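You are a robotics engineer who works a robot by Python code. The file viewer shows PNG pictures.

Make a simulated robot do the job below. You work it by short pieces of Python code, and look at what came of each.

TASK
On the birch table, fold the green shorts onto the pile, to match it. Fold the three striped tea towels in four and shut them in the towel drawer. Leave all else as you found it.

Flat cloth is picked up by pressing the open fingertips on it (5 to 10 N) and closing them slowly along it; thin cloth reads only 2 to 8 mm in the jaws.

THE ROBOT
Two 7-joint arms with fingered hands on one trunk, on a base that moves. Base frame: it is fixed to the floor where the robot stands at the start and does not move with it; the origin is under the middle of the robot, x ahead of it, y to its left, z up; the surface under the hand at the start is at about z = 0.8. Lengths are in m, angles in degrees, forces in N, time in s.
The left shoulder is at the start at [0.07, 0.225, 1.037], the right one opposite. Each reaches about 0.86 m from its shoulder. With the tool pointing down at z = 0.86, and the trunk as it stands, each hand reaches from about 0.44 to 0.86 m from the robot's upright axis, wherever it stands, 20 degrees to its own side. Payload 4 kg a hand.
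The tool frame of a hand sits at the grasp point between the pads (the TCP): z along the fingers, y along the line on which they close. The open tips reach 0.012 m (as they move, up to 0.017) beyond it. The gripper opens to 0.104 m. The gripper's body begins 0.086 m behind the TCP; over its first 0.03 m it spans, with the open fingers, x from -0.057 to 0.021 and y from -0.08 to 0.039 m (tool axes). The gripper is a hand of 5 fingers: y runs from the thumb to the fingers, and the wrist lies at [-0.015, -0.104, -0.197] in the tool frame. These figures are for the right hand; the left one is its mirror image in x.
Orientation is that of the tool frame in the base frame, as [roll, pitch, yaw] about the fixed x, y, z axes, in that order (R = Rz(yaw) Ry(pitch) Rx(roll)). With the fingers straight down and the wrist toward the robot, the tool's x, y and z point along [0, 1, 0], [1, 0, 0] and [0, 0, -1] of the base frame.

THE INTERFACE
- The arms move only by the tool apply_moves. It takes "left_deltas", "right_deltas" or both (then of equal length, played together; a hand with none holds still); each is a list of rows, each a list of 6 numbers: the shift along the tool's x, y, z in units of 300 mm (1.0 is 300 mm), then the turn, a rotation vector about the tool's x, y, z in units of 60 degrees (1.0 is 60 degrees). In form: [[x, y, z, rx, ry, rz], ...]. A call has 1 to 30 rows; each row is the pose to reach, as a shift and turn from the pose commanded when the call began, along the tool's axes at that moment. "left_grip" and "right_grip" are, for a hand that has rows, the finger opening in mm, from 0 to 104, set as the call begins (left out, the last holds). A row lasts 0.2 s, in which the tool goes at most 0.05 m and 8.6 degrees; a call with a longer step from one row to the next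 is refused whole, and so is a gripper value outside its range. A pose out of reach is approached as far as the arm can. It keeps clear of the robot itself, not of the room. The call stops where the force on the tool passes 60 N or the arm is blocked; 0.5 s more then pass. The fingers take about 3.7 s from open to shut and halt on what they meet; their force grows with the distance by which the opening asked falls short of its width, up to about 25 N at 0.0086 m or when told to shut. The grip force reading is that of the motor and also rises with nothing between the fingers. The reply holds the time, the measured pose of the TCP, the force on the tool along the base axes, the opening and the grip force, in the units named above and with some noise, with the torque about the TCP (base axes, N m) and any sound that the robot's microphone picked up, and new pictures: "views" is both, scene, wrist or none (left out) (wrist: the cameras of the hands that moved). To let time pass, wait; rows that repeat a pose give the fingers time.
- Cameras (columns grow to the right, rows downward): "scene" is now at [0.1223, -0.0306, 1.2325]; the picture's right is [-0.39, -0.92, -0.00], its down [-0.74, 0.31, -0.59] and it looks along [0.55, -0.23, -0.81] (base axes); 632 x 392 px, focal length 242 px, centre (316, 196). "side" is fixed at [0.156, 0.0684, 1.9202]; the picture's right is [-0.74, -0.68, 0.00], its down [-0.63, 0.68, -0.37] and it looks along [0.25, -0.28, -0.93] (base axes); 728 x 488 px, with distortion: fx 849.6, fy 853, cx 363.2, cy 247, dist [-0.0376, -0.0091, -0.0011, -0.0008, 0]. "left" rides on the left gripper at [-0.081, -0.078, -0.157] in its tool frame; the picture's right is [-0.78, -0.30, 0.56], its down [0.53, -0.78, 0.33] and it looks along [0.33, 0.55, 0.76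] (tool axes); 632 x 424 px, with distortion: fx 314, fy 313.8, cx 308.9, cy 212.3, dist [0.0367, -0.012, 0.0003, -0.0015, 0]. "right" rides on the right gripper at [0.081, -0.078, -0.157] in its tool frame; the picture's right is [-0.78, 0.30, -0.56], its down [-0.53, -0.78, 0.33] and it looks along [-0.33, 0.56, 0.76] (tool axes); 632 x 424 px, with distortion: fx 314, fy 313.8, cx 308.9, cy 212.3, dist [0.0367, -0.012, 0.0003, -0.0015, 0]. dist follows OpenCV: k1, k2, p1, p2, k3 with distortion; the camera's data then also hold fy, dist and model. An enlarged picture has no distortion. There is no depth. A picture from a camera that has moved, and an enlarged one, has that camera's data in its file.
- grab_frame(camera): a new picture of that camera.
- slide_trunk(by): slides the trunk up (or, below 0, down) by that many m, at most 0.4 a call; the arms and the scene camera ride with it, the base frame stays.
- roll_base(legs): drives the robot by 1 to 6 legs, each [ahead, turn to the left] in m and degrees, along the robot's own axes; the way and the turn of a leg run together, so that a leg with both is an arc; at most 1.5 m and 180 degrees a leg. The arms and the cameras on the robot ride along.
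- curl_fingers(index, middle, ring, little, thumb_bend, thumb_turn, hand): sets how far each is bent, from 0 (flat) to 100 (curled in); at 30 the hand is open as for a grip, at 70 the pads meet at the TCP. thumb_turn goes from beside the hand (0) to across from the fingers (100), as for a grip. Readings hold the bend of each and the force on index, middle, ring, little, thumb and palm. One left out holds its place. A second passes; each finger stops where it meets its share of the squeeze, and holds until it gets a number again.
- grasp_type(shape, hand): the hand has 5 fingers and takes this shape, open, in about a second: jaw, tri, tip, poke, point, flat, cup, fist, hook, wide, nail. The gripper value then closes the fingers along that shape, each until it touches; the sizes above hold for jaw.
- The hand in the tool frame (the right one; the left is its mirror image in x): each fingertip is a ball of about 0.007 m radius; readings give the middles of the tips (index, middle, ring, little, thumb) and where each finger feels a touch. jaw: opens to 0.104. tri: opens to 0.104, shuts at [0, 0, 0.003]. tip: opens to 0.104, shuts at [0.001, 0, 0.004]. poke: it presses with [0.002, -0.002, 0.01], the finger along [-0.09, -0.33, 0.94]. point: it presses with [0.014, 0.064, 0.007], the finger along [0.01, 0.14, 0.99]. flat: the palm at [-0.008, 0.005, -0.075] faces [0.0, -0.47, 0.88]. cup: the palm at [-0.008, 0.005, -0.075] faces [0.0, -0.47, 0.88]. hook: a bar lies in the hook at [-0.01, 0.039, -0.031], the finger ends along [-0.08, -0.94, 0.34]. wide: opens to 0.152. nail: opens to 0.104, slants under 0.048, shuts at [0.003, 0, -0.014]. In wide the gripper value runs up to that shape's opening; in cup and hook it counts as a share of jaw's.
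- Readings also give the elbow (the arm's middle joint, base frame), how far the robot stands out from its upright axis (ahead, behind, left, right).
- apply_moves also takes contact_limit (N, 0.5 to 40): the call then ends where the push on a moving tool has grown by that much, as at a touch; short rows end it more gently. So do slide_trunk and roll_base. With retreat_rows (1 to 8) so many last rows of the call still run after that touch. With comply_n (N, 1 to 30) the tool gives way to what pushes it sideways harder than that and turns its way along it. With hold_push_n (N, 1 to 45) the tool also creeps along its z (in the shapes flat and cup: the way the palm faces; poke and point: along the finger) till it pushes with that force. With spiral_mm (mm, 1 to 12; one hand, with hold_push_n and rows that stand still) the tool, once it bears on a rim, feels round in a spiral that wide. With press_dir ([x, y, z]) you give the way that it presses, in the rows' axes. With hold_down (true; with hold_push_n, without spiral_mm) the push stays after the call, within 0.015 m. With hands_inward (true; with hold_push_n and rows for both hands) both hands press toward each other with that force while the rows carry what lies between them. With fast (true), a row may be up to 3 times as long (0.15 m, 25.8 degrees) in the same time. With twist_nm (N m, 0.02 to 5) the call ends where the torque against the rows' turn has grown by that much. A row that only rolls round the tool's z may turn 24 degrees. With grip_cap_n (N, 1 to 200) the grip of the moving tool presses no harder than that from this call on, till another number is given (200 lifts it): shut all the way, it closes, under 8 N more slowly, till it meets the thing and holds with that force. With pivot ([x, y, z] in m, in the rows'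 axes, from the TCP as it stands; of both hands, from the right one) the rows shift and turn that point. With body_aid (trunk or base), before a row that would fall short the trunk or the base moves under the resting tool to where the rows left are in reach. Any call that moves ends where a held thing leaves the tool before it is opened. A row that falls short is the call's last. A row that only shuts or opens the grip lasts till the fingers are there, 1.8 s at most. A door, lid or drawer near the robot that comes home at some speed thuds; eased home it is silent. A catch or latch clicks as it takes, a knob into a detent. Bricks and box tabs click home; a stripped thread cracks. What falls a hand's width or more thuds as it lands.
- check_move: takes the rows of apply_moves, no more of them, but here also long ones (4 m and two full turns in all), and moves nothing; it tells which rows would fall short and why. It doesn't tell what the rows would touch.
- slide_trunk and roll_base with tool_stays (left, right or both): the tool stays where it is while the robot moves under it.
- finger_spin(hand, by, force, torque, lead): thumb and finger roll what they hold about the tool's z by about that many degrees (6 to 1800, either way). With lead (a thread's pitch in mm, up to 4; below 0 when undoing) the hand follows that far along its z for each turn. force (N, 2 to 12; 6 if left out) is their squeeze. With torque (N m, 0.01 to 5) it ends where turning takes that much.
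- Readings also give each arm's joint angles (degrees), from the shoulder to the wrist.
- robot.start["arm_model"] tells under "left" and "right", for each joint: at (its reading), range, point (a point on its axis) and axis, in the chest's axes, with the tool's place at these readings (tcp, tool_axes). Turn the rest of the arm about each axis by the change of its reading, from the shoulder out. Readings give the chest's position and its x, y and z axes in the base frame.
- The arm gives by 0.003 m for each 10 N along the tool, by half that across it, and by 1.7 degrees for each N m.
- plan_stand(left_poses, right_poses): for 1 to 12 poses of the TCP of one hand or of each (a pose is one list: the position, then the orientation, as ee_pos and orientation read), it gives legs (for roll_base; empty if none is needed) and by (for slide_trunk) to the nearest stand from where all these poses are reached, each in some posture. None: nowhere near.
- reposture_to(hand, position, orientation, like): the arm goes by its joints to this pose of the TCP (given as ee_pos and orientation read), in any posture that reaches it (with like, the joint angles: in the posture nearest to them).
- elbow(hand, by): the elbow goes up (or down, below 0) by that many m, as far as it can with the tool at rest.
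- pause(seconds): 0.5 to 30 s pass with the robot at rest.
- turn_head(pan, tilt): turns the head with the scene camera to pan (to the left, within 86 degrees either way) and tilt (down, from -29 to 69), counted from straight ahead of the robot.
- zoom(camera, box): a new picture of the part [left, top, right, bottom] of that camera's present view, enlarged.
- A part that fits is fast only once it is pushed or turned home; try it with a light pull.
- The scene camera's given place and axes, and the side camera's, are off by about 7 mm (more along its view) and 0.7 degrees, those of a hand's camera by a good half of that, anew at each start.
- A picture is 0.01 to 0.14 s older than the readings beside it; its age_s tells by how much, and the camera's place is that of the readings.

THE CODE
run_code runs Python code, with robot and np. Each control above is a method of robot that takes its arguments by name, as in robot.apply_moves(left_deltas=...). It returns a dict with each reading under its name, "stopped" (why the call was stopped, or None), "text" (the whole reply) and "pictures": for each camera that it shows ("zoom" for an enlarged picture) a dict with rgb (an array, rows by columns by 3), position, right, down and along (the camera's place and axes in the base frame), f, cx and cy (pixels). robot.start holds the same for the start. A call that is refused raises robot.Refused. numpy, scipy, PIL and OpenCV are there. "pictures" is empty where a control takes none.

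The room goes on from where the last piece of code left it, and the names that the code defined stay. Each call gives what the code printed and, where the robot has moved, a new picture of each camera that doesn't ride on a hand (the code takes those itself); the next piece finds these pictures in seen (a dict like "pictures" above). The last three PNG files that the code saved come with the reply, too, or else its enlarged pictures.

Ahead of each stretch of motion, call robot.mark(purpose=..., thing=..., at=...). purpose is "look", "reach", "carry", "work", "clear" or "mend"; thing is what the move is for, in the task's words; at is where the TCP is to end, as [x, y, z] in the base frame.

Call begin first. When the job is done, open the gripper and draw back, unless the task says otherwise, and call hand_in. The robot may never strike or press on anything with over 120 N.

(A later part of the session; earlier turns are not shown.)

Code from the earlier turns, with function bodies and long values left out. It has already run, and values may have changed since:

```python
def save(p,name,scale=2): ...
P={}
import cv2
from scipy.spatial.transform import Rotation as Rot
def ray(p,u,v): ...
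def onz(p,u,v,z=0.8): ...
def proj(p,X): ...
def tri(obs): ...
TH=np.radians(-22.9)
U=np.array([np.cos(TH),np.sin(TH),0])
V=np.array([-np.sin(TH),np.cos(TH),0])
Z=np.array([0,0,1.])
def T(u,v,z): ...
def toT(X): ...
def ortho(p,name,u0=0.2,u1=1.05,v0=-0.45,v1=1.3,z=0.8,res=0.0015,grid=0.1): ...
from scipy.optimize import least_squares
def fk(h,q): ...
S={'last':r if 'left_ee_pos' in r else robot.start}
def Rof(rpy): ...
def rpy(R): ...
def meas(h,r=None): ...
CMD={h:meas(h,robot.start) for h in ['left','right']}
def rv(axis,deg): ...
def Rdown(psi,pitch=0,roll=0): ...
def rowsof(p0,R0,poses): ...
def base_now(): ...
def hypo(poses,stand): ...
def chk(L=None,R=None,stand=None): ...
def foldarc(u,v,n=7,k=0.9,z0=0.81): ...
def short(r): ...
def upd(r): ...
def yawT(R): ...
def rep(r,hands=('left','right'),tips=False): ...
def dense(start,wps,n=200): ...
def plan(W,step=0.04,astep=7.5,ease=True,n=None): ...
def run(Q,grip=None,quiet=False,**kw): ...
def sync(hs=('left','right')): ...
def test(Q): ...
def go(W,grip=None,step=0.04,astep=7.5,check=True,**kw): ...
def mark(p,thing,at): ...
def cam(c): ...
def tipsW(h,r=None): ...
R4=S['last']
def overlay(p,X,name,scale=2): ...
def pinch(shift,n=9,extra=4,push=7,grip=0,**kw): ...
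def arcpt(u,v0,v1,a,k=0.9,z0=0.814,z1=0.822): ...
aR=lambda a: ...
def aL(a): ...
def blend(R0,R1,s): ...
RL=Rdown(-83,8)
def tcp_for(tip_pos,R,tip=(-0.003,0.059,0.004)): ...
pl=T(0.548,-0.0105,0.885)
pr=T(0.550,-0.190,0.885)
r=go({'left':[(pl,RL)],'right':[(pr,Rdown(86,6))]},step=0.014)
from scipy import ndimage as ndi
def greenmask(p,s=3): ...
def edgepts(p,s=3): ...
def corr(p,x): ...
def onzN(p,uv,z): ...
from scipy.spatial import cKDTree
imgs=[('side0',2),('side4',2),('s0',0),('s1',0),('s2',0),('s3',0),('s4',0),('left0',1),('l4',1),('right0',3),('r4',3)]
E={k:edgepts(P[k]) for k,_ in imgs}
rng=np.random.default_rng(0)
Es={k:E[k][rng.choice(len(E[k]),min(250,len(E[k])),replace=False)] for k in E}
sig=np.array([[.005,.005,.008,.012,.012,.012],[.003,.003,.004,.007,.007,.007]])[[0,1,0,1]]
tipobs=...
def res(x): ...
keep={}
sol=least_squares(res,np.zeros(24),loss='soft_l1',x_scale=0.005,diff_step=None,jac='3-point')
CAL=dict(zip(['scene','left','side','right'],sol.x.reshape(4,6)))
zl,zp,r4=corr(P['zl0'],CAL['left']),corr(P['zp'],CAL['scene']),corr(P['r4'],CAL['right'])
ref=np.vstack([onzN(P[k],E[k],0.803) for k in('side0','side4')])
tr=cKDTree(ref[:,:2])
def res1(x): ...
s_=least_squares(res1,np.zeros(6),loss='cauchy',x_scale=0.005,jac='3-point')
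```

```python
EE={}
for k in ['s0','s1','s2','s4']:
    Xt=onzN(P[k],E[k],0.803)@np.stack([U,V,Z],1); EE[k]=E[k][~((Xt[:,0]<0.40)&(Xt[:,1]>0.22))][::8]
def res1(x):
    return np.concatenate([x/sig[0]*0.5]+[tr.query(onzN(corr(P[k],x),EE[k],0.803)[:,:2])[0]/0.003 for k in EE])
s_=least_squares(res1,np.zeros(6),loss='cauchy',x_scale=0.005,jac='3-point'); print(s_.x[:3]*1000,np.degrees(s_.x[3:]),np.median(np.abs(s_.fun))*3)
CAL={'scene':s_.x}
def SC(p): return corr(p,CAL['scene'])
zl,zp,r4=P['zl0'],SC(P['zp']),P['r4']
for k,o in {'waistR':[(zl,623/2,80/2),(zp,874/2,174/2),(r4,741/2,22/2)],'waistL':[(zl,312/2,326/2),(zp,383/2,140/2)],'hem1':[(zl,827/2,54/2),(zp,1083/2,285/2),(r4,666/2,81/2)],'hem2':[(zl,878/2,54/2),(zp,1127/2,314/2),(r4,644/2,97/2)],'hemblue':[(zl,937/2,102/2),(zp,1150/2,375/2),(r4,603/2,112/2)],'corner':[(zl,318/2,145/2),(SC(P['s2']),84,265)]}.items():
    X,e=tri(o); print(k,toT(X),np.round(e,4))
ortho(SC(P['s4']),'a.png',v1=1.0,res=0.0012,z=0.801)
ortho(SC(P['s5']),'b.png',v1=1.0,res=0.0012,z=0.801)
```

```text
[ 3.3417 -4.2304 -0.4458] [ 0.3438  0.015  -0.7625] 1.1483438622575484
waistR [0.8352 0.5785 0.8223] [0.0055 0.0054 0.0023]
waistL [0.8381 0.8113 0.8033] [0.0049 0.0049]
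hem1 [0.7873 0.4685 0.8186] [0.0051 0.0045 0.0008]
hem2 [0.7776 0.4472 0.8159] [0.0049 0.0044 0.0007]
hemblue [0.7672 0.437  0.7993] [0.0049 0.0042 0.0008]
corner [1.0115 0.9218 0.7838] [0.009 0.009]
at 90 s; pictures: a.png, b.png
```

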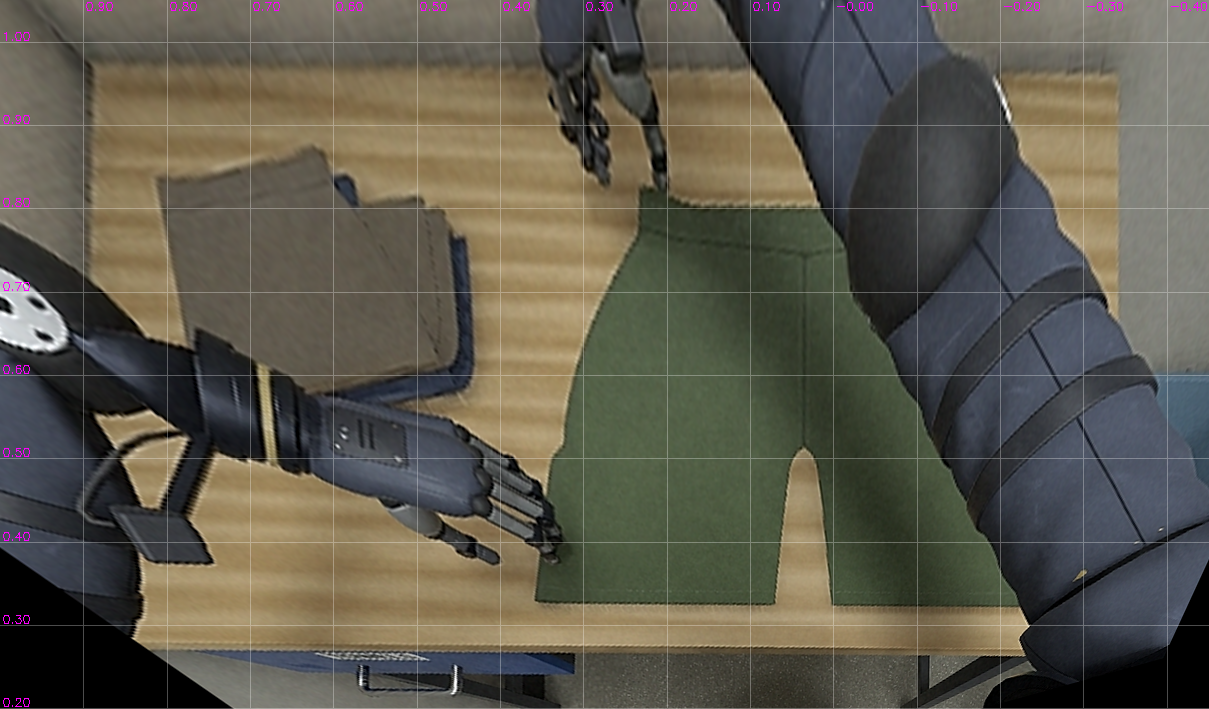

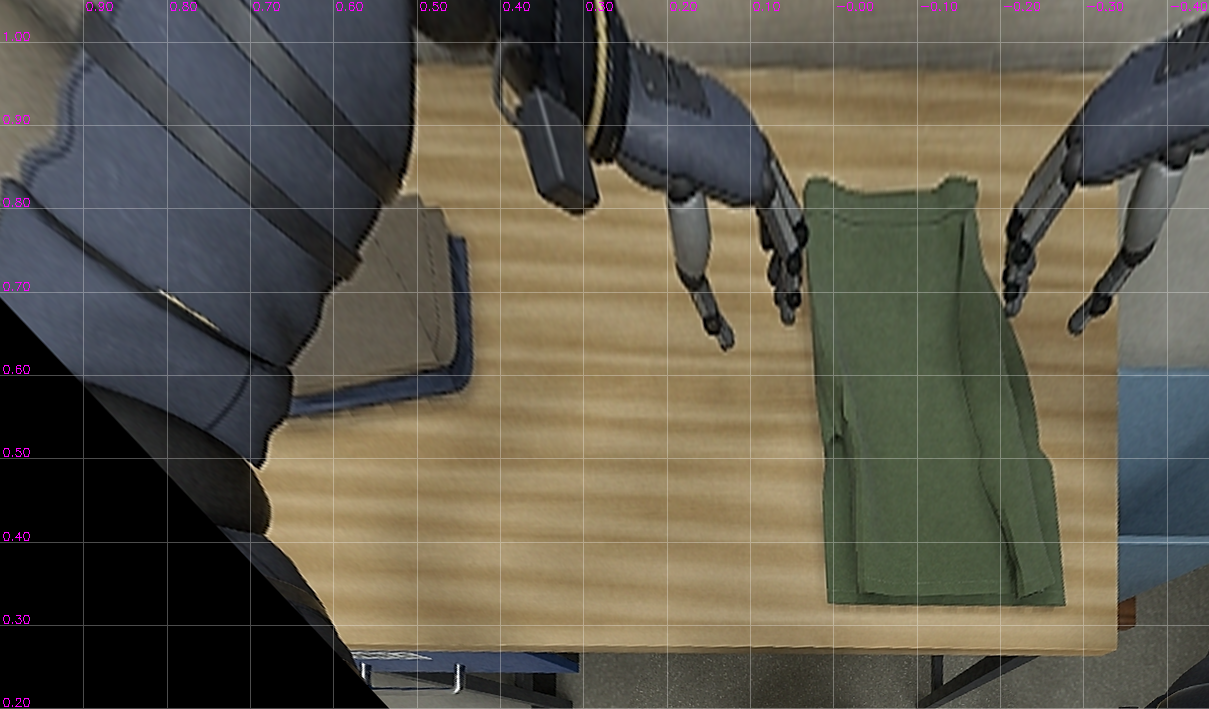

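```python
mark('carry','the green shorts',CMD['left'][0]+0.17*Z)
r=upd(robot.slide_trunk(by=0.17)); sync(); rep(r); print(r['chest position'],r['stands out'])
al=np.radians(7.5); A=np.cos(al)*U+np.sin(al)*V; B=np.cross(Z,A)
def lay(s,z,wid=0.18): # s: distance behind the pile's front edge
    p=T(0.548,0.715,z)+s*A; return p,p-wid*B
RLs=Rdown(-75,0,35); RRs=Rdown(88,15,-35)
for stand in [(0.085,0.35,15,0),(0.07,0.33,18,0),(0.085,0.30,20,0)]:
    pts=[lay(0.0,1.13),lay(0.24,1.12),lay(0.2,1.06),lay(0.1,0.95),lay(0.0,0.85)]
    print(stand,short(chk([(p[0],RLs) for p in pts],[(p[1],RRs) for p in pts],stand)))
for h,R,p in [('left',RLs,lay(0.24,1.12)[0]),('right',RRs,lay(0.24,1.12)[1])]:
    print(h,toT(p+R@np.array([0.015 if h=='left' else -0.015,-0.104,-0.197])))
```

```text
t 92.5 stopped: None
  left T [ 0.5485 -0.0112  1.0526] err mm [ 0.4  0.1 -2.2] ang 0.0 F [-0.6 -0.3 -2.1] gap 0.0 gf 24.8 [0.1, 0.1, 0.1, 0.0, 0.0, 0.0] q [84.3, 11.9, -77.2, 74.7, 106.9, -62.0, -36.7] elb [0.34 0.34 1.18]
  right T [ 0.5513 -0.1898  1.0537] err mm [ 1.   0.5 -1.5] ang 0.0 F [-0.4  0.8 -1.6] gap 0.0 gf 24.8 [0.0, 0.0, 0.1, 0.0, 0.1, 0.0] q [49.6, 57.5, -27.6, 95.3, 103.3, -89.1, -46.0] elb [ 0.31 -0.45  1.11]
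[0.0009, -0.0005, 1.2125] [0.61, 0.27, 0.35, 0.58]
(0.085, 0.35, 15, 0) {}
(0.07, 0.33, 18, 0) {'left ': 'row 2 (row 2: the arm is stretched; short by 0.012 m and 0.0 degrees; another posture of the arm reaches the last pose; with body_aid the robot looks '}
(0.085, 0.3, 20, 0) {'left ': 'row 2 (row 2: the arm is stretched; short by 0.02 m and 0.0 degrees; another posture of the arm reaches the last pose; with body_aid the robot looks f'}
left [0.6618 0.8207 1.29  ]
right [0.7038 0.427  1.2573]
at 93 s; pictures: scene, side
```

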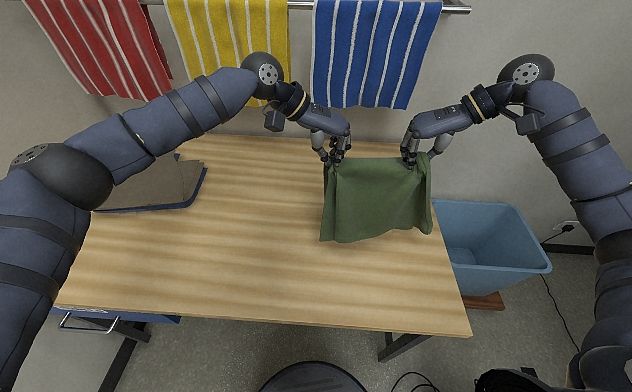

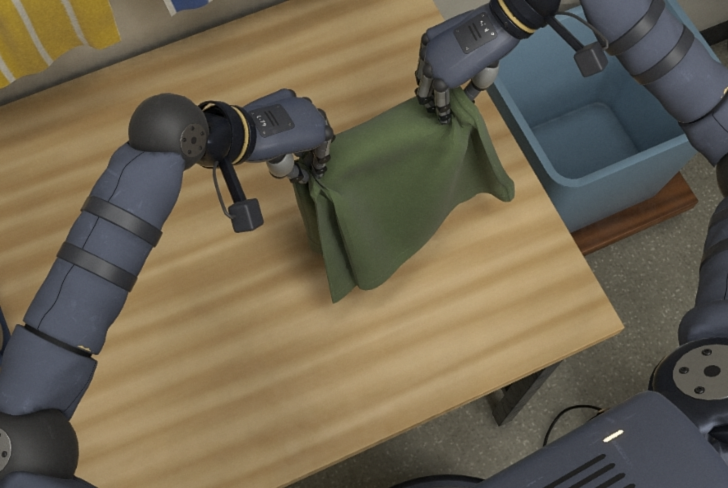

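```python
def standT():
    x,y,hd=S['last']['robot x, y, heading']; b=toT([x,y,0]); return b[0],b[1],hd-np.degrees(TH)
def armpts():
    r=S['last']; out=[]
    for h in ['left','right']:
        p,R=meas(h); sx=1 if h=='right' else -1
        out+=[(np.array(r[h+'_elbow']),0.065),(p+R@np.array([-0.015*sx,-0.104,-0.197]),0.055),(p,0.05),(p+R@np.array([0.081*sx,-0.078,-0.157]),0.035),(p+R@np.array([-0.02*sx,0.02,-0.07]),0.055)]
    return out
def simlegs(legs):
    u,v,ph=standT(); pts=[]
    for X,rad in armpts():
        d=toT(X)[:2]-[u,v]; c,s=np.cos(np.radians(ph)),np.sin(np.radians(ph)); pts.append((c*d[0]+s*d[1],-s*d[0]+c*d[1],rad))
    pts=np.array(pts); mv=-9; mu=-9; mb=-9; mn=9
    for d,a in legs:
        for i in range(50):
            ph+=a/100; u+=d/50*np.cos(np.radians(ph)); v+=d/50*np.sin(np.radians(ph)); ph+=a/100
            c,s=np.cos(np.radians(ph)),np.sin(np.radians(ph))
            mv=max(mv,(v+s*pts[:,0]+c*pts[:,1]+pts[:,2]).max()); mu=max(mu,(u+c*pts[:,0]-s*pts[:,1]+pts[:,2]).max()); mb=max(mb,u); mn=min(mn,v)
    return dict(end=np.round([u,v,ph],3),maxv=round(mv,3),maxu=round(mu,3),base_maxu=round(mb,3),base_minv=round(mn,3))
pl=T(0.52,0.0,1.125); pr=pl-0.18*(np.cos(np.radians(3))*V-np.sin(np.radians(3))*U)
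r=go({'left':[(pl,Rdown(-80,5,15))],'right':[(pr,Rdown(86,14,-15))]},step=0.02,astep=4)
print(standT())
for legs in ([[0,82],[0.145,0],[0.235,-52],[0,-26]],[[0,95],[0.38,-58],[0,-33]],[[0,66],[0.36,0],[0,-62]],[[0,74],[0.2,0],[0.17,-40],[0,-30]]): print(legs,simlegs(legs))
```

```text
t 98.4 stopped: None
  left T [ 0.5195 -0.0001  1.1248] err mm [-0.5 -0.1 -0.2] ang 0.3 F [ 1.7  0.5 -1.5] gap 0.0 gf 25.1 [0.0, 0.0, 0.0, 0.1, 0.0, 0.1] q [95.1, 18.9, -79.5, 94.7, 93.4, -57.6, -18.2] elb [0.32 0.38 1.25]
  right T [ 0.5295 -0.1795  1.1247] err mm [ 0.1  0.2 -0.3] ang 0.1 F [-0.3  1.6 -1.6] gap 0.0 gf 24.7 [0.0, 0.1, 0.0, 0.1, 0.0, 0.1] q [41.5, 66.5, -15.0, 111.0, 106.4, -75.0, -43.9] elb [ 0.27 -0.48  1.12]
  * left joints allow a turn about the tool's z of : [150.0, -180.0]
  * right joints allow a turn about the tool's z of : [180.0, -150.0]
(np.float64(-0.000614660607081186), np.float64(0.0029970305867812875), np.float64(10.800000000000002))
[[0, 82], [0.145, 0], [0.235, -52], [0, -26]] {'end': array([ 0.082,  0.356, 14.8  ]), 'maxv': np.float64(0.91), 'maxu': np.float64(0.719), 'base_maxu': np.float64(0.082), 'base_minv': np.float64(0.003)}
[[0, 95], [0.38, -58], [0, -33]] {'end': array([ 0.083,  0.357, 14.8  ]), 'maxv': np.float64(0.918), 'maxu': np.float64(0.721), 'base_maxu': np.float64(0.083), 'base_minv': np.float64(0.003)}
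[[0, 66], [0.36, 0], [0, -62]] {'end': array([ 0.082,  0.353, 14.8  ]), 'maxv': np.float64(0.915), 'maxu': np.float64(0.72), 'base_maxu': np.float64(0.082), 'base_minv': np.float64(0.003)}
[[0, 74], [0.2, 0], [0.17, -40], [0, -30]] {'end': array([ 0.088,  0.353, 14.8  ]), 'maxv': np.float64(0.911), 'maxu': np.float64(0.727), 'base_maxu': np.float64(0.088), 'base_minv': np.float64(0.003)}
at 98 s; pictures: scene, side
```

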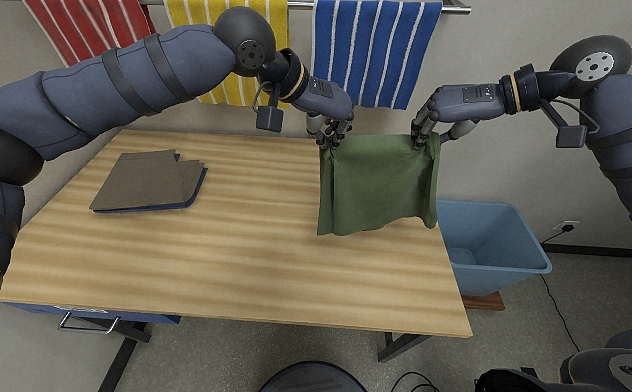

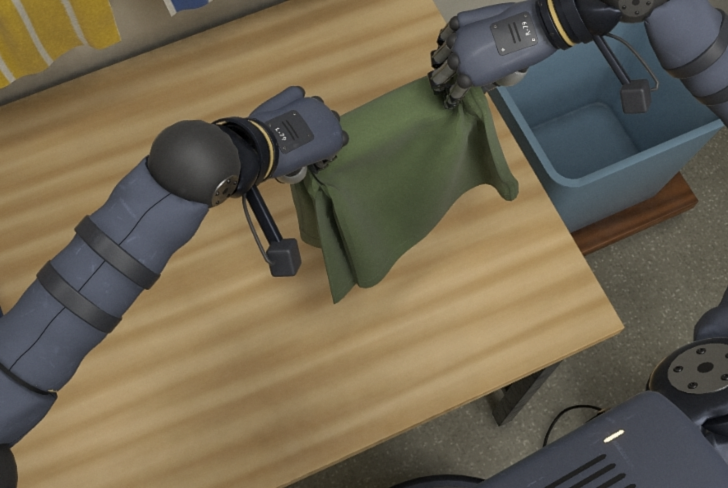

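```python
r=upd(robot.elbow(hand='left',by=-0.17)); rep(r,['left'])
for legs in ([[0,82],[0.145,0],[0.235,-52],[0,-26]],[[0,95],[0.38,-58],[0,-33]],[[0,66],[0.36,0],[0,-62]],[[0,108],[0.40,-85],[0,-19]]): print(legs,simlegs(legs))
```

```text
t 100.2 stopped: None
  left T [ 0.5195 -0.0008  1.125 ] err mm [-0.5 -0.8  0. ] ang 0.2 F [ 0.3 -0.9  0.1] gap 0.0 gf 25.0 [0.0, 0.0, 0.0, 0.0, 0.1, 0.1] q [62.2, -2.8, -34.3, 94.9, 57.8, -97.5, -28.6] elb [0.32 0.26 1.08]
[[0, 82], [0.145, 0], [0.235, -52], [0, -26]] {'end': array([ 0.082,  0.356, 14.8  ]), 'maxv': np.float64(0.81), 'maxu': np.float64(0.719), 'base_maxu': np.float64(0.082), 'base_minv': np.float64(0.003)}
[[0, 95], [0.38, -58], [0, -33]] {'end': array([ 0.083,  0.357, 14.8  ]), 'maxv': np.float64(0.827), 'maxu': np.float64(0.722), 'base_maxu': np.float64(0.083), 'base_minv': np.float64(0.003)}
[[0, 66], [0.36, 0], [0, -62]] {'end': array([ 0.082,  0.353, 14.8  ]), 'maxv': np.float64(0.88), 'maxu': np.float64(0.721), 'base_maxu': np.float64(0.082), 'base_minv': np.float64(0.003)}
[[0, 108], [0.4, -85], [0, -19]] {'end': array([ 0.086,  0.357, 14.8  ]), 'maxv': np.float64(0.791), 'maxu': np.float64(0.714), 'base_maxu': np.float64(0.086), 'base_minv': np.float64(0.003)}
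at 100 s; pictures: scene, side
```

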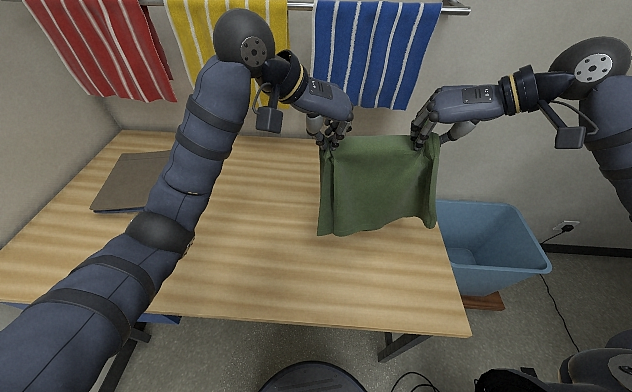

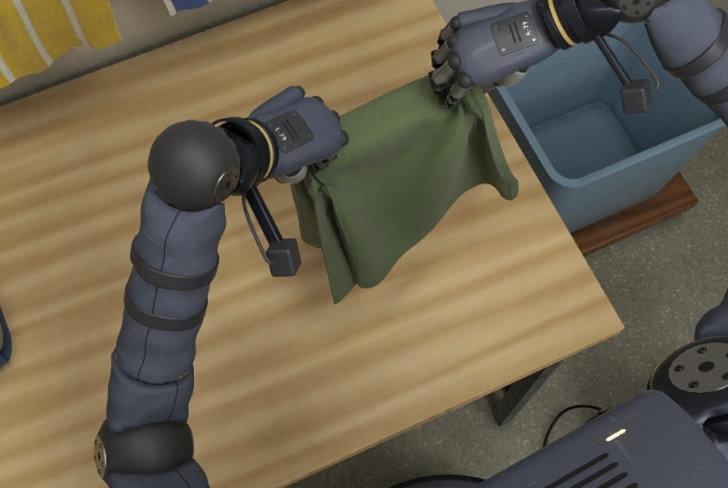

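```python
legs=[[0,77],[0.19,0],[0.18,-42],[0,-31]]; print(simlegs(legs))
mark('carry','the green shorts',T(0.6,0.39,1.125))
r=upd(robot.roll_base(legs=legs)); sync(); rep(r); print(standT())
r=upd(robot.turn_head(pan=8,tilt=42))
P['s6']=r['pictures']['scene']; save(P['s6'],'a.png')
for c in ['left','right']: P[c]=cam(c); save(P[c],c+'.png')
```

```text
{'end': array([ 0.076,  0.355, 14.8  ]), 'maxv': np.float64(0.82), 'maxu': np.float64(0.715), 'base_maxu': np.float64(0.076), 'base_minv': np.float64(0.003)}
t 109.4 stopped: None
  left T [0.5884 0.397  1.1246] err mm [ 0.3 -0.3  0.4] ang 0.0 F [-0.8 -0.4 -2.5] gap 0.0 gf 25.2 [0.1, 0.0, 0.0, 0.0, 0.0, 0.1] q [62.4, -2.6, -34.6, 94.9, 57.9, -97.3, -28.5] elb [0.37 0.64 1.08]
  right T [0.6136 0.2191 1.1251] err mm [ 0.1 -0.2 -0.1] ang 0.0 F [-0.9  1.6 -1.8] gap 0.0 gf 25.0 [0.0, 0.1, 0.0, 0.0, 0.0, 0.0] q [41.3, 66.5, -14.9, 111.1, 106.3, -74.9, -43.9] elb [ 0.38 -0.11  1.12]
(np.float64(0.0718715725581252), np.float64(0.3489709544618608), np.float64(16.1))
at 111 s; pictures: scene, side, a.png, left.png, right.png
```

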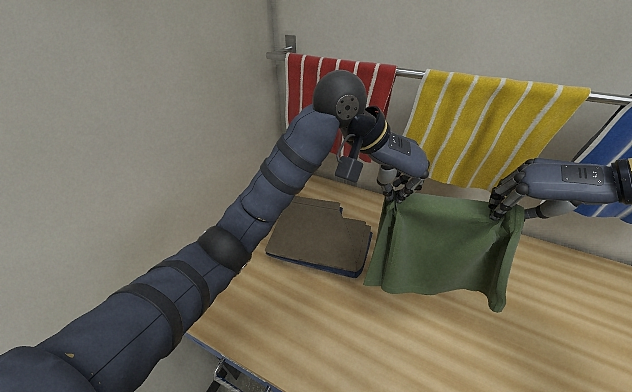

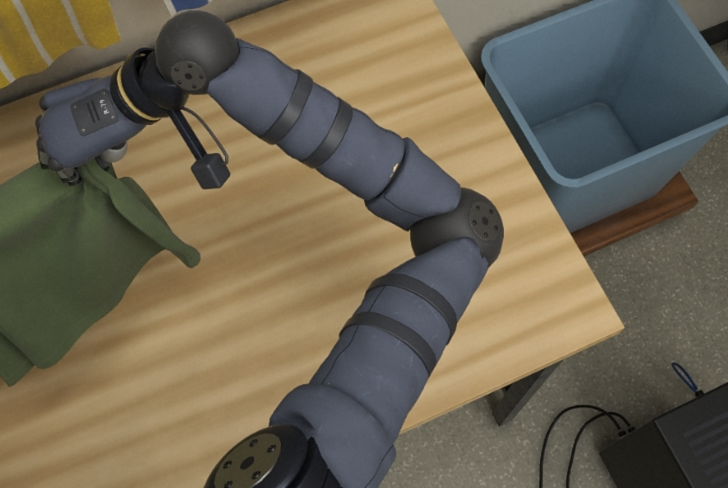

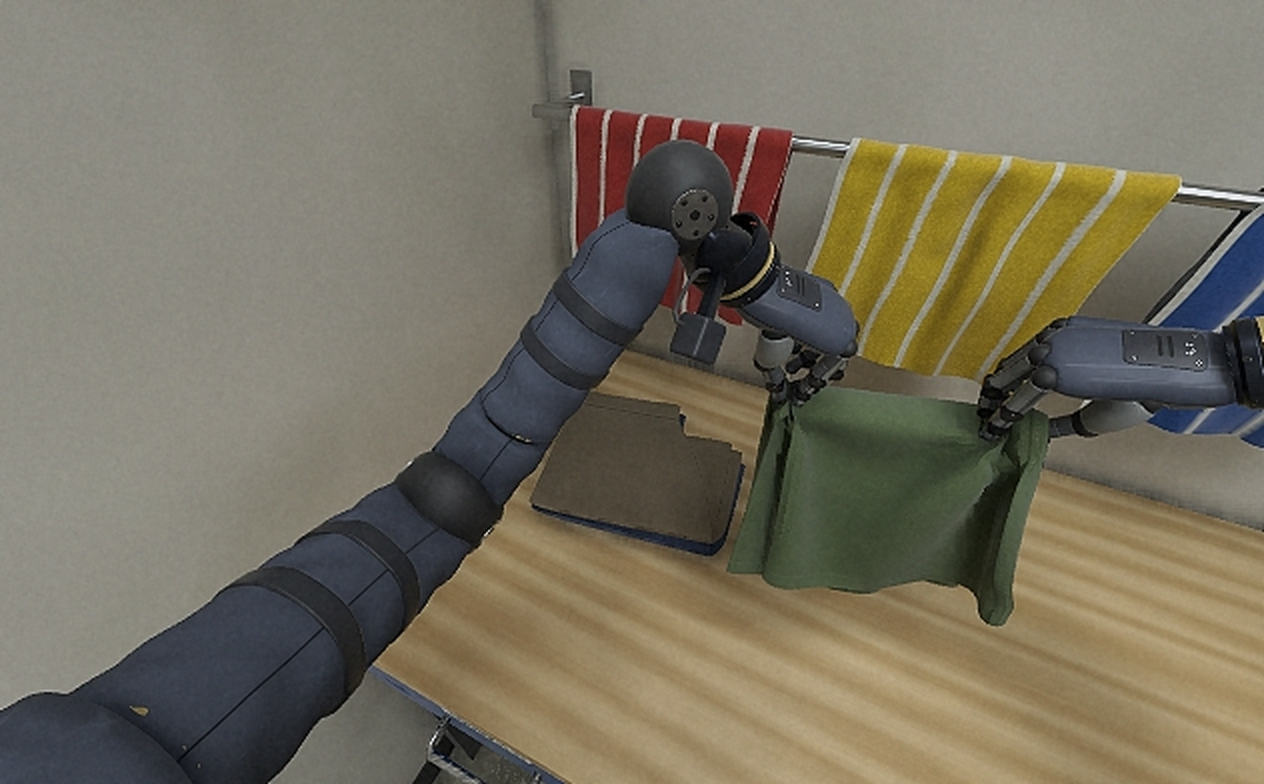

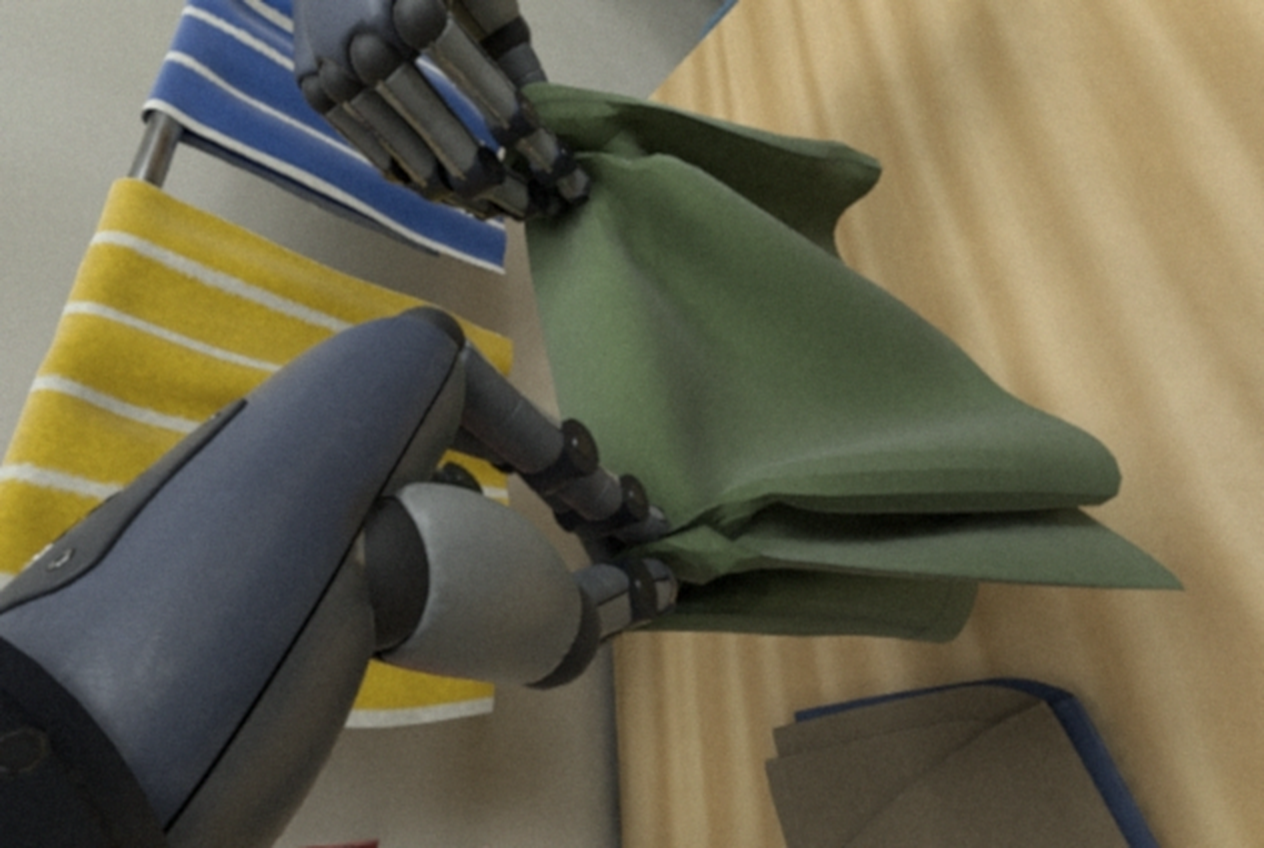

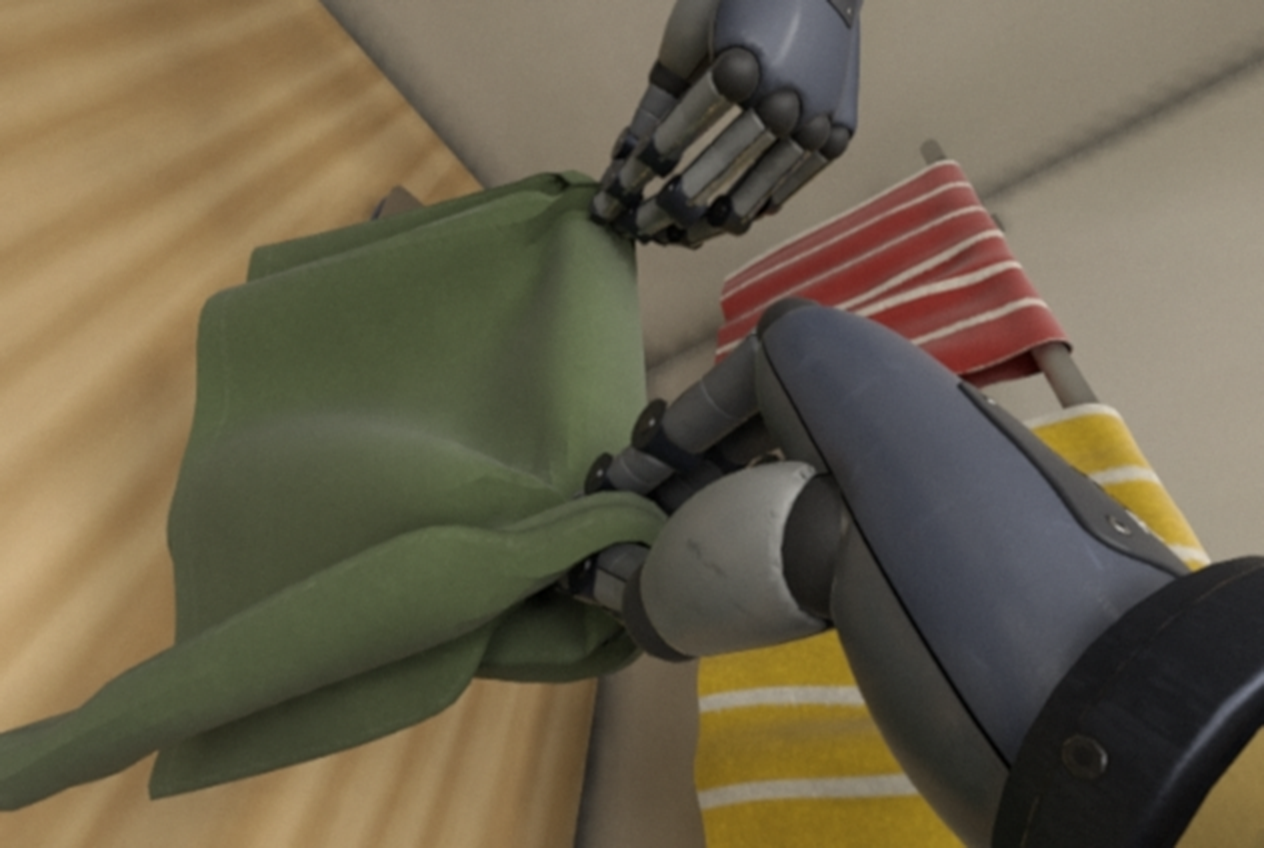

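```python
z=robot.zoom(camera='scene',box=[240,170,400,290])['pictures']['zoom']; P['zp2']=z
ortho(SC(z),'a.png',u0=0.45,u1=1.0,v0=0.35,v1=0.95,z=0.825,res=0.0007,grid=0.05)
z2=robot.zoom(camera='scene',box=[250,20,450,180])['pictures']['zoom']; P['zr2']=z2; save(z2,'b.png',2)
s2,s6,s1=SC(P['s2']),SC(P['s6']),SC(P['s1'])
for k,o in {'redTL':[(s1,341,57),(s2,45,136),(s6,286.5,53)],'redTR':[(s1,418,57),(s2,152,137),(s6,395.5,66)],'yelTL':[(s1,441,57),(s2,174,138),(s6,426.5,69)],'yelTR':[(s1,604,57),(s2,278,139),(s6,590,88)],'railend':[(s2,23,140),(s1,329,61),(s6,267,55)]}.items():
    X,e=tri(o); print(k,toT(X),np.round(e,3))
```

```text
redTL [0.856  0.7838 1.2796] [0.002 0.001 0.002]
redTR [0.8651 0.4901 1.2797] [0.003 0.002 0.001]
yelTL [0.8564 0.4207 1.2802] [0.003 0.002 0.003]
yelTR [0.8588 0.1231 1.281 ] [0.001 0.002 0.001]
railend [0.8592 0.8504 1.2672] [0.002 0.002 0.003]
at 111 s; pictures: a.png, b.png
```

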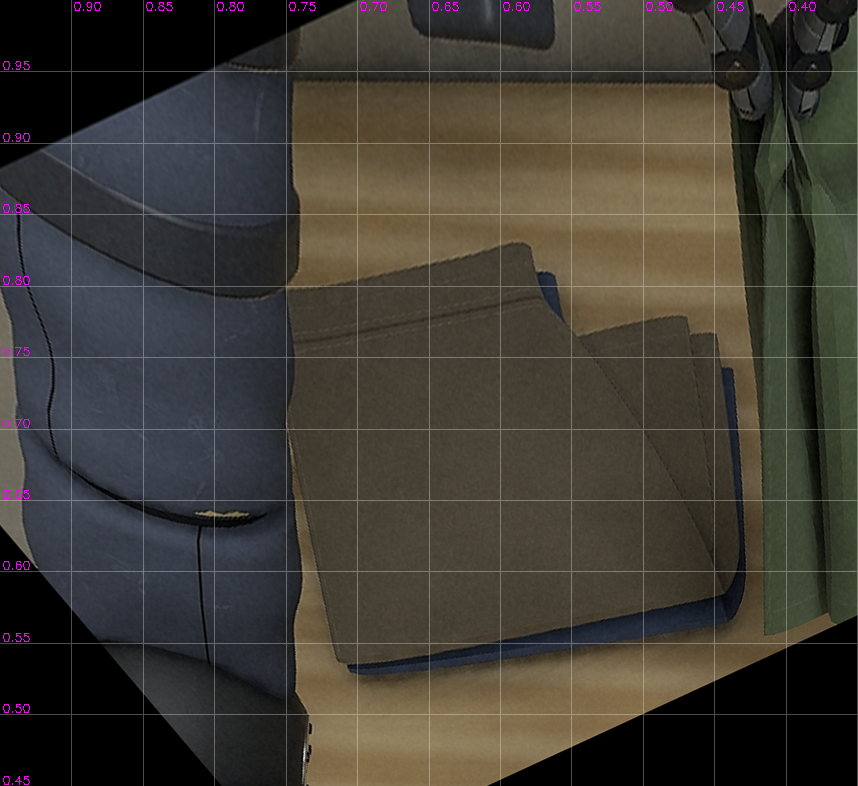

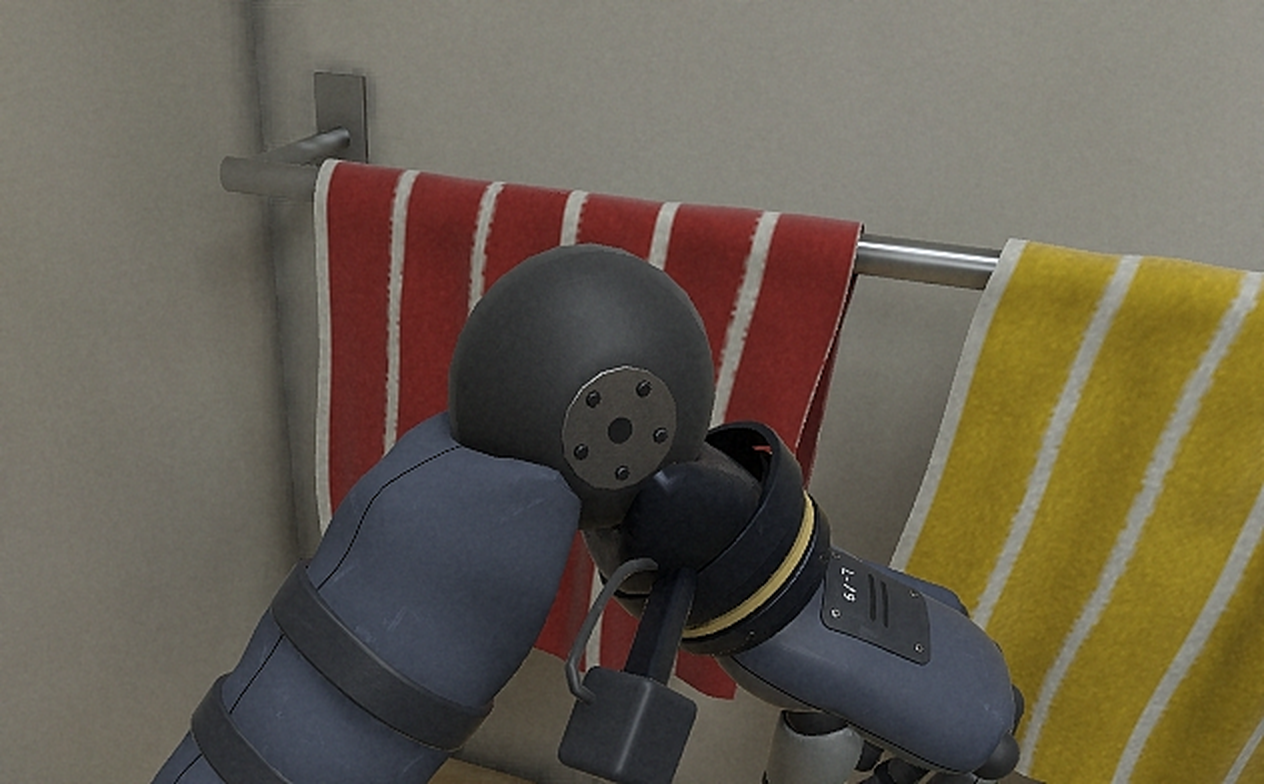

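```python
al=np.radians(10.5); A=np.cos(al)*U+np.sin(al)*V; B=np.cross(Z,A)
def lay(s,z,wid=0.186):
    p=T(0.545,0.695,z)+s*A; return p,p-wid*B
RLs=Rdown(-72,8,38); RRs=Rdown(95,38,-38)
def wrist(h,p,R): return toT(p+R@np.array([0.015 if h=='left' else -0.015,-0.104,-0.197]))
print(wrist('left',lay(0.235,1.12)[0],RLs),wrist('right',lay(0.235,1.12)[1],RRs))
a,b=lay(0.14,1.13),lay(0.225,1.125)
W={'left':[(a[0]-0.1*V,blend(CMD['left'][1],RLs,0.8)),(b[0],RLs)],'right':[(a[1]-0.1*V,blend(CMD['right'][1],RRs,0.8)),(b[1],RRs)]}
Q=plan(W,step=0.022,astep=3); print(len(Q['left']),test(Q))
for z_,s in [(1.06,0.2),(0.95,0.1),(0.85,0)]:
    pts=[b,lay(s,z_)]; print(short(chk([(p[0],RLs) for p in pts],[(p[1],RRs) for p in pts])))
if not test(Q):
    mark('carry','the green shorts',b[0])
    r=run(Q)
    for c in ['left','right']: P[c]=cam(c); save(P[c],c+'.png')
```

```text
[0.6331 0.8237 1.2684] [0.7169 0.3629 1.1856]
19 {}
{}
{}
{}
t 115.6 stopped: None
  left T [0.7661 0.7355 1.1249] err mm [-0.1 -0.5 -0.1] ang 0.4 F [ 0.2 -0.9 -0.3] gap 0.0 gf 24.8 [0.0, 0.0, 0.1, 0.0, 0.0, 0.1] q [74.2, 19.1, -26.6, 49.8, 73.1, -73.9, -87.0] elb [0.34 0.77 1.15]
  right T [0.7995 0.5533 1.1248] err mm [-0.6  0.2 -0.2] ang 0.4 F [-1.5  3.3 -0.4] gap 0.0 gf 25.0 [0.0, 0.0, 0.1, 0.0, 0.1, 0.0] q [60.4, 14.2, -35.3, 69.8, 75.2, -38.6, -59.4] elb [0.5  0.17 1.07]
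  * left joints allow a turn about the tool's z of : [30.0, -210.0]
  * right joints allow a turn about the tool's z of : [60.0, -90.0]
at 117 s; pictures: scene, side, left.png, right.png
```

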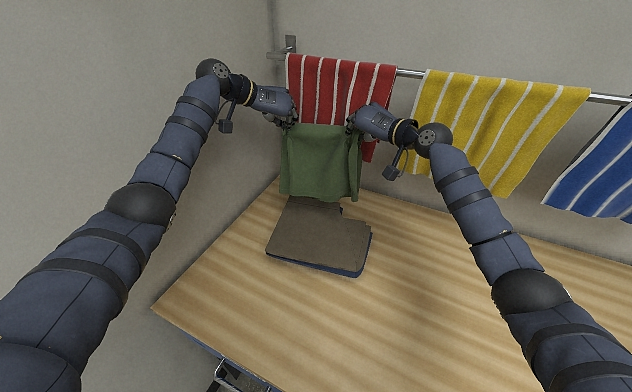

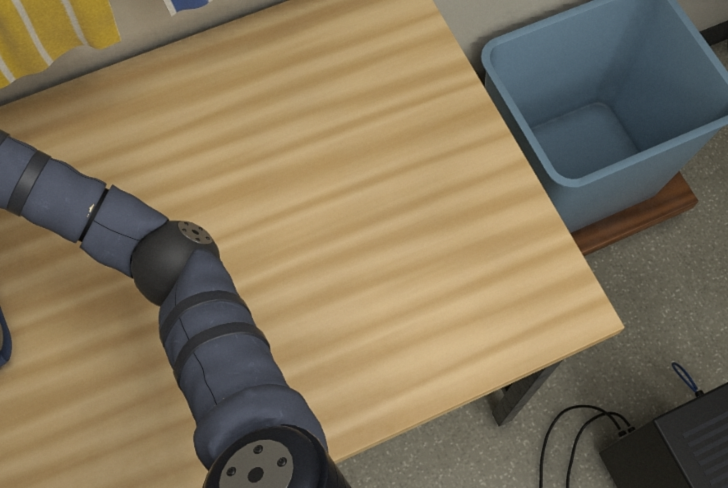

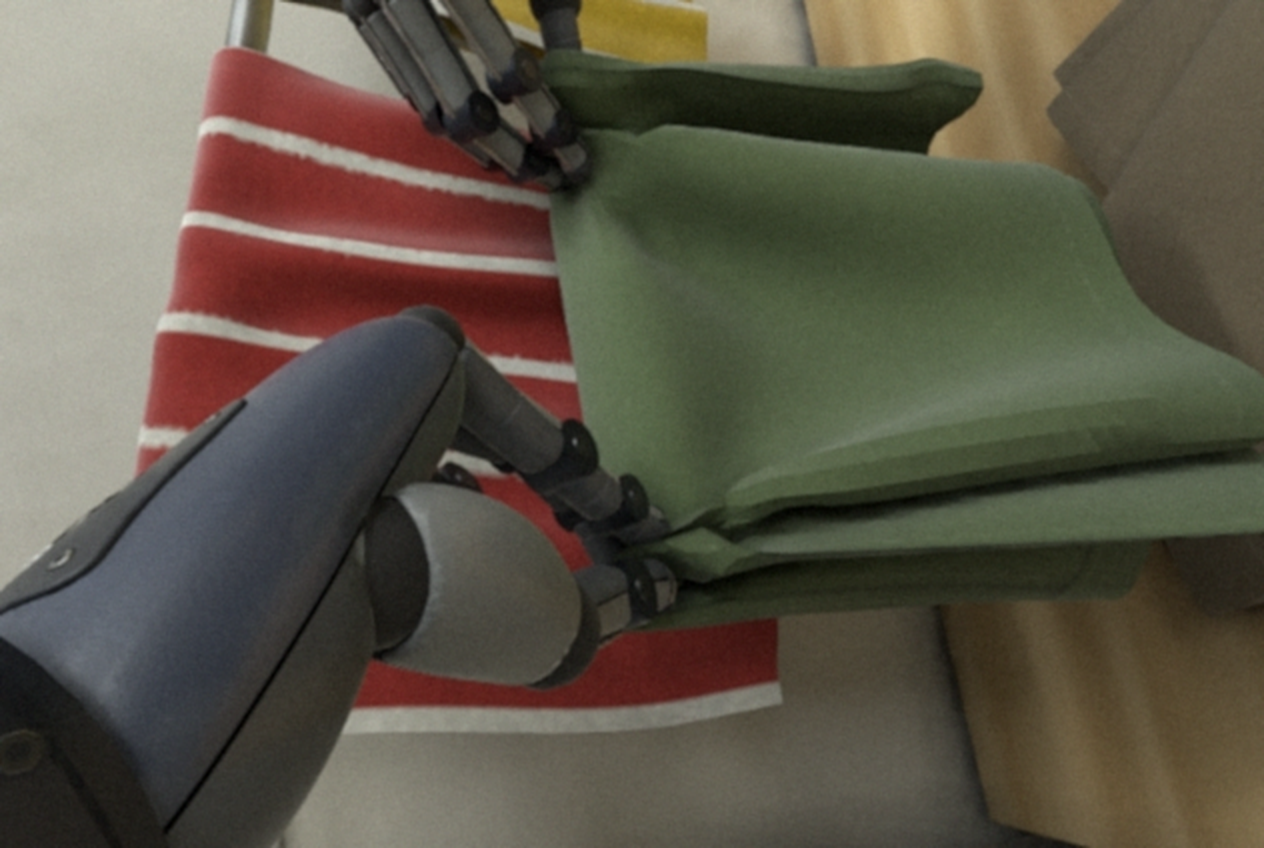

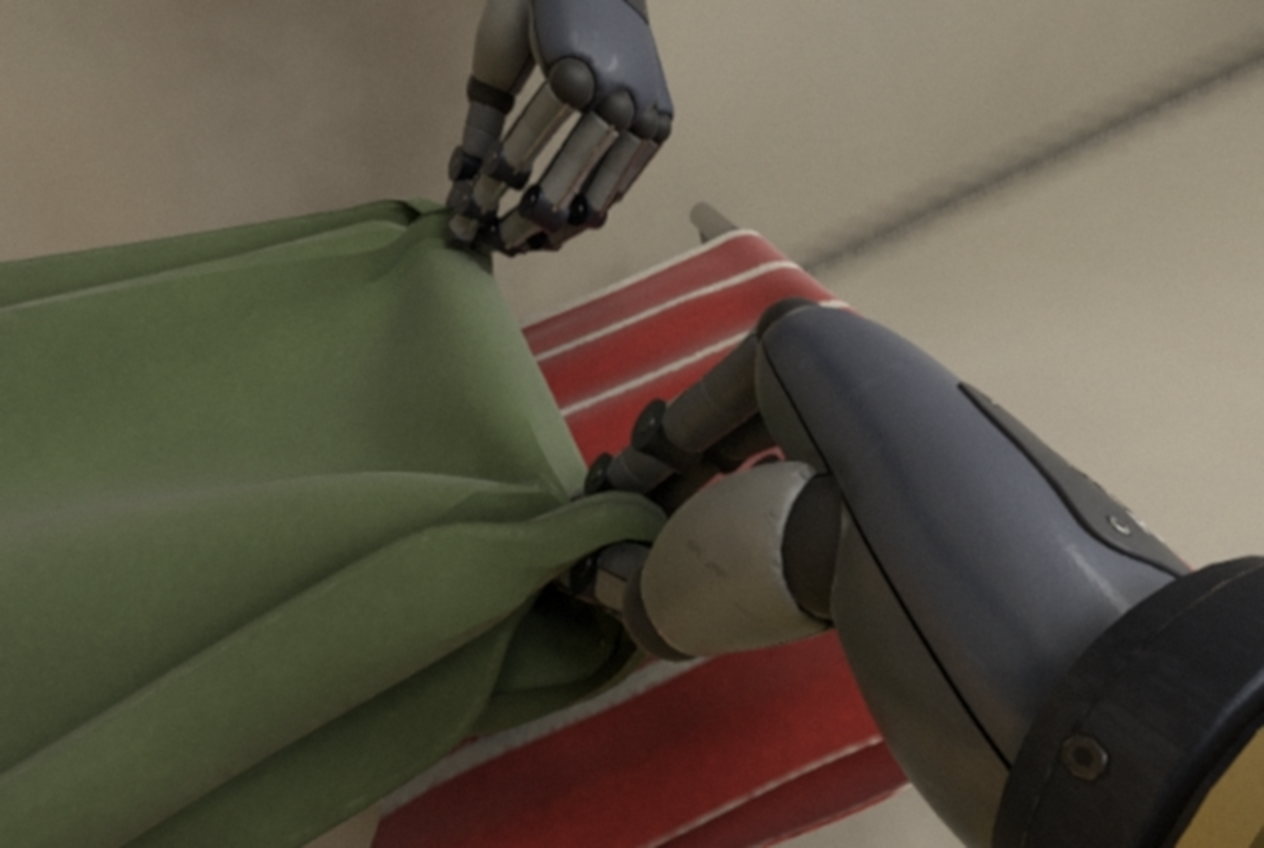

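```python
def Rlay(psi,pitch,a,axis=None):
    axis=B if axis is None else axis
    return rv(axis,-a)@Rdown(psi,pitch)
RRs=Rlay(122,22,28); print(toT(RRs[:,0]),toT(RRs[:,2]))
b=lay(0.225,1.115,0.182)
print(wrist('right',b[1],RRs))
r=go({'left':[(b[0],RLs)],'right':[(b[1],RRs)]},step=0.02,astep=5)
for c in ['left','right']: P[c]=cam(c); save(P[c],c+'.png')
z=robot.zoom(camera='scene',box=[240,100,400,290])['pictures']['zoom']; save(z,'a.png',2)
```

```text
[-0.741  -0.5101 -0.4368] [ 0.2453  0.3999 -0.8831]
[0.8272 0.4067 1.2777]
NOT RUN {'right': 'row 9, 10, 11, 12 (row 9: the arm is stretched; short by 0.001 m and 3.0 degrees; no clear posture reaches the last pose from here; it does with the base 0.1 m ahead and 0.0 to the left; it does with the tool turned by [8.0, -28.0, -5.0] degrees about the base axes; with body_aid the robot looks for a place from which the rows are in reach)'}
at 118 s; pictures: scene, side, left.png, right.png, a.png
```

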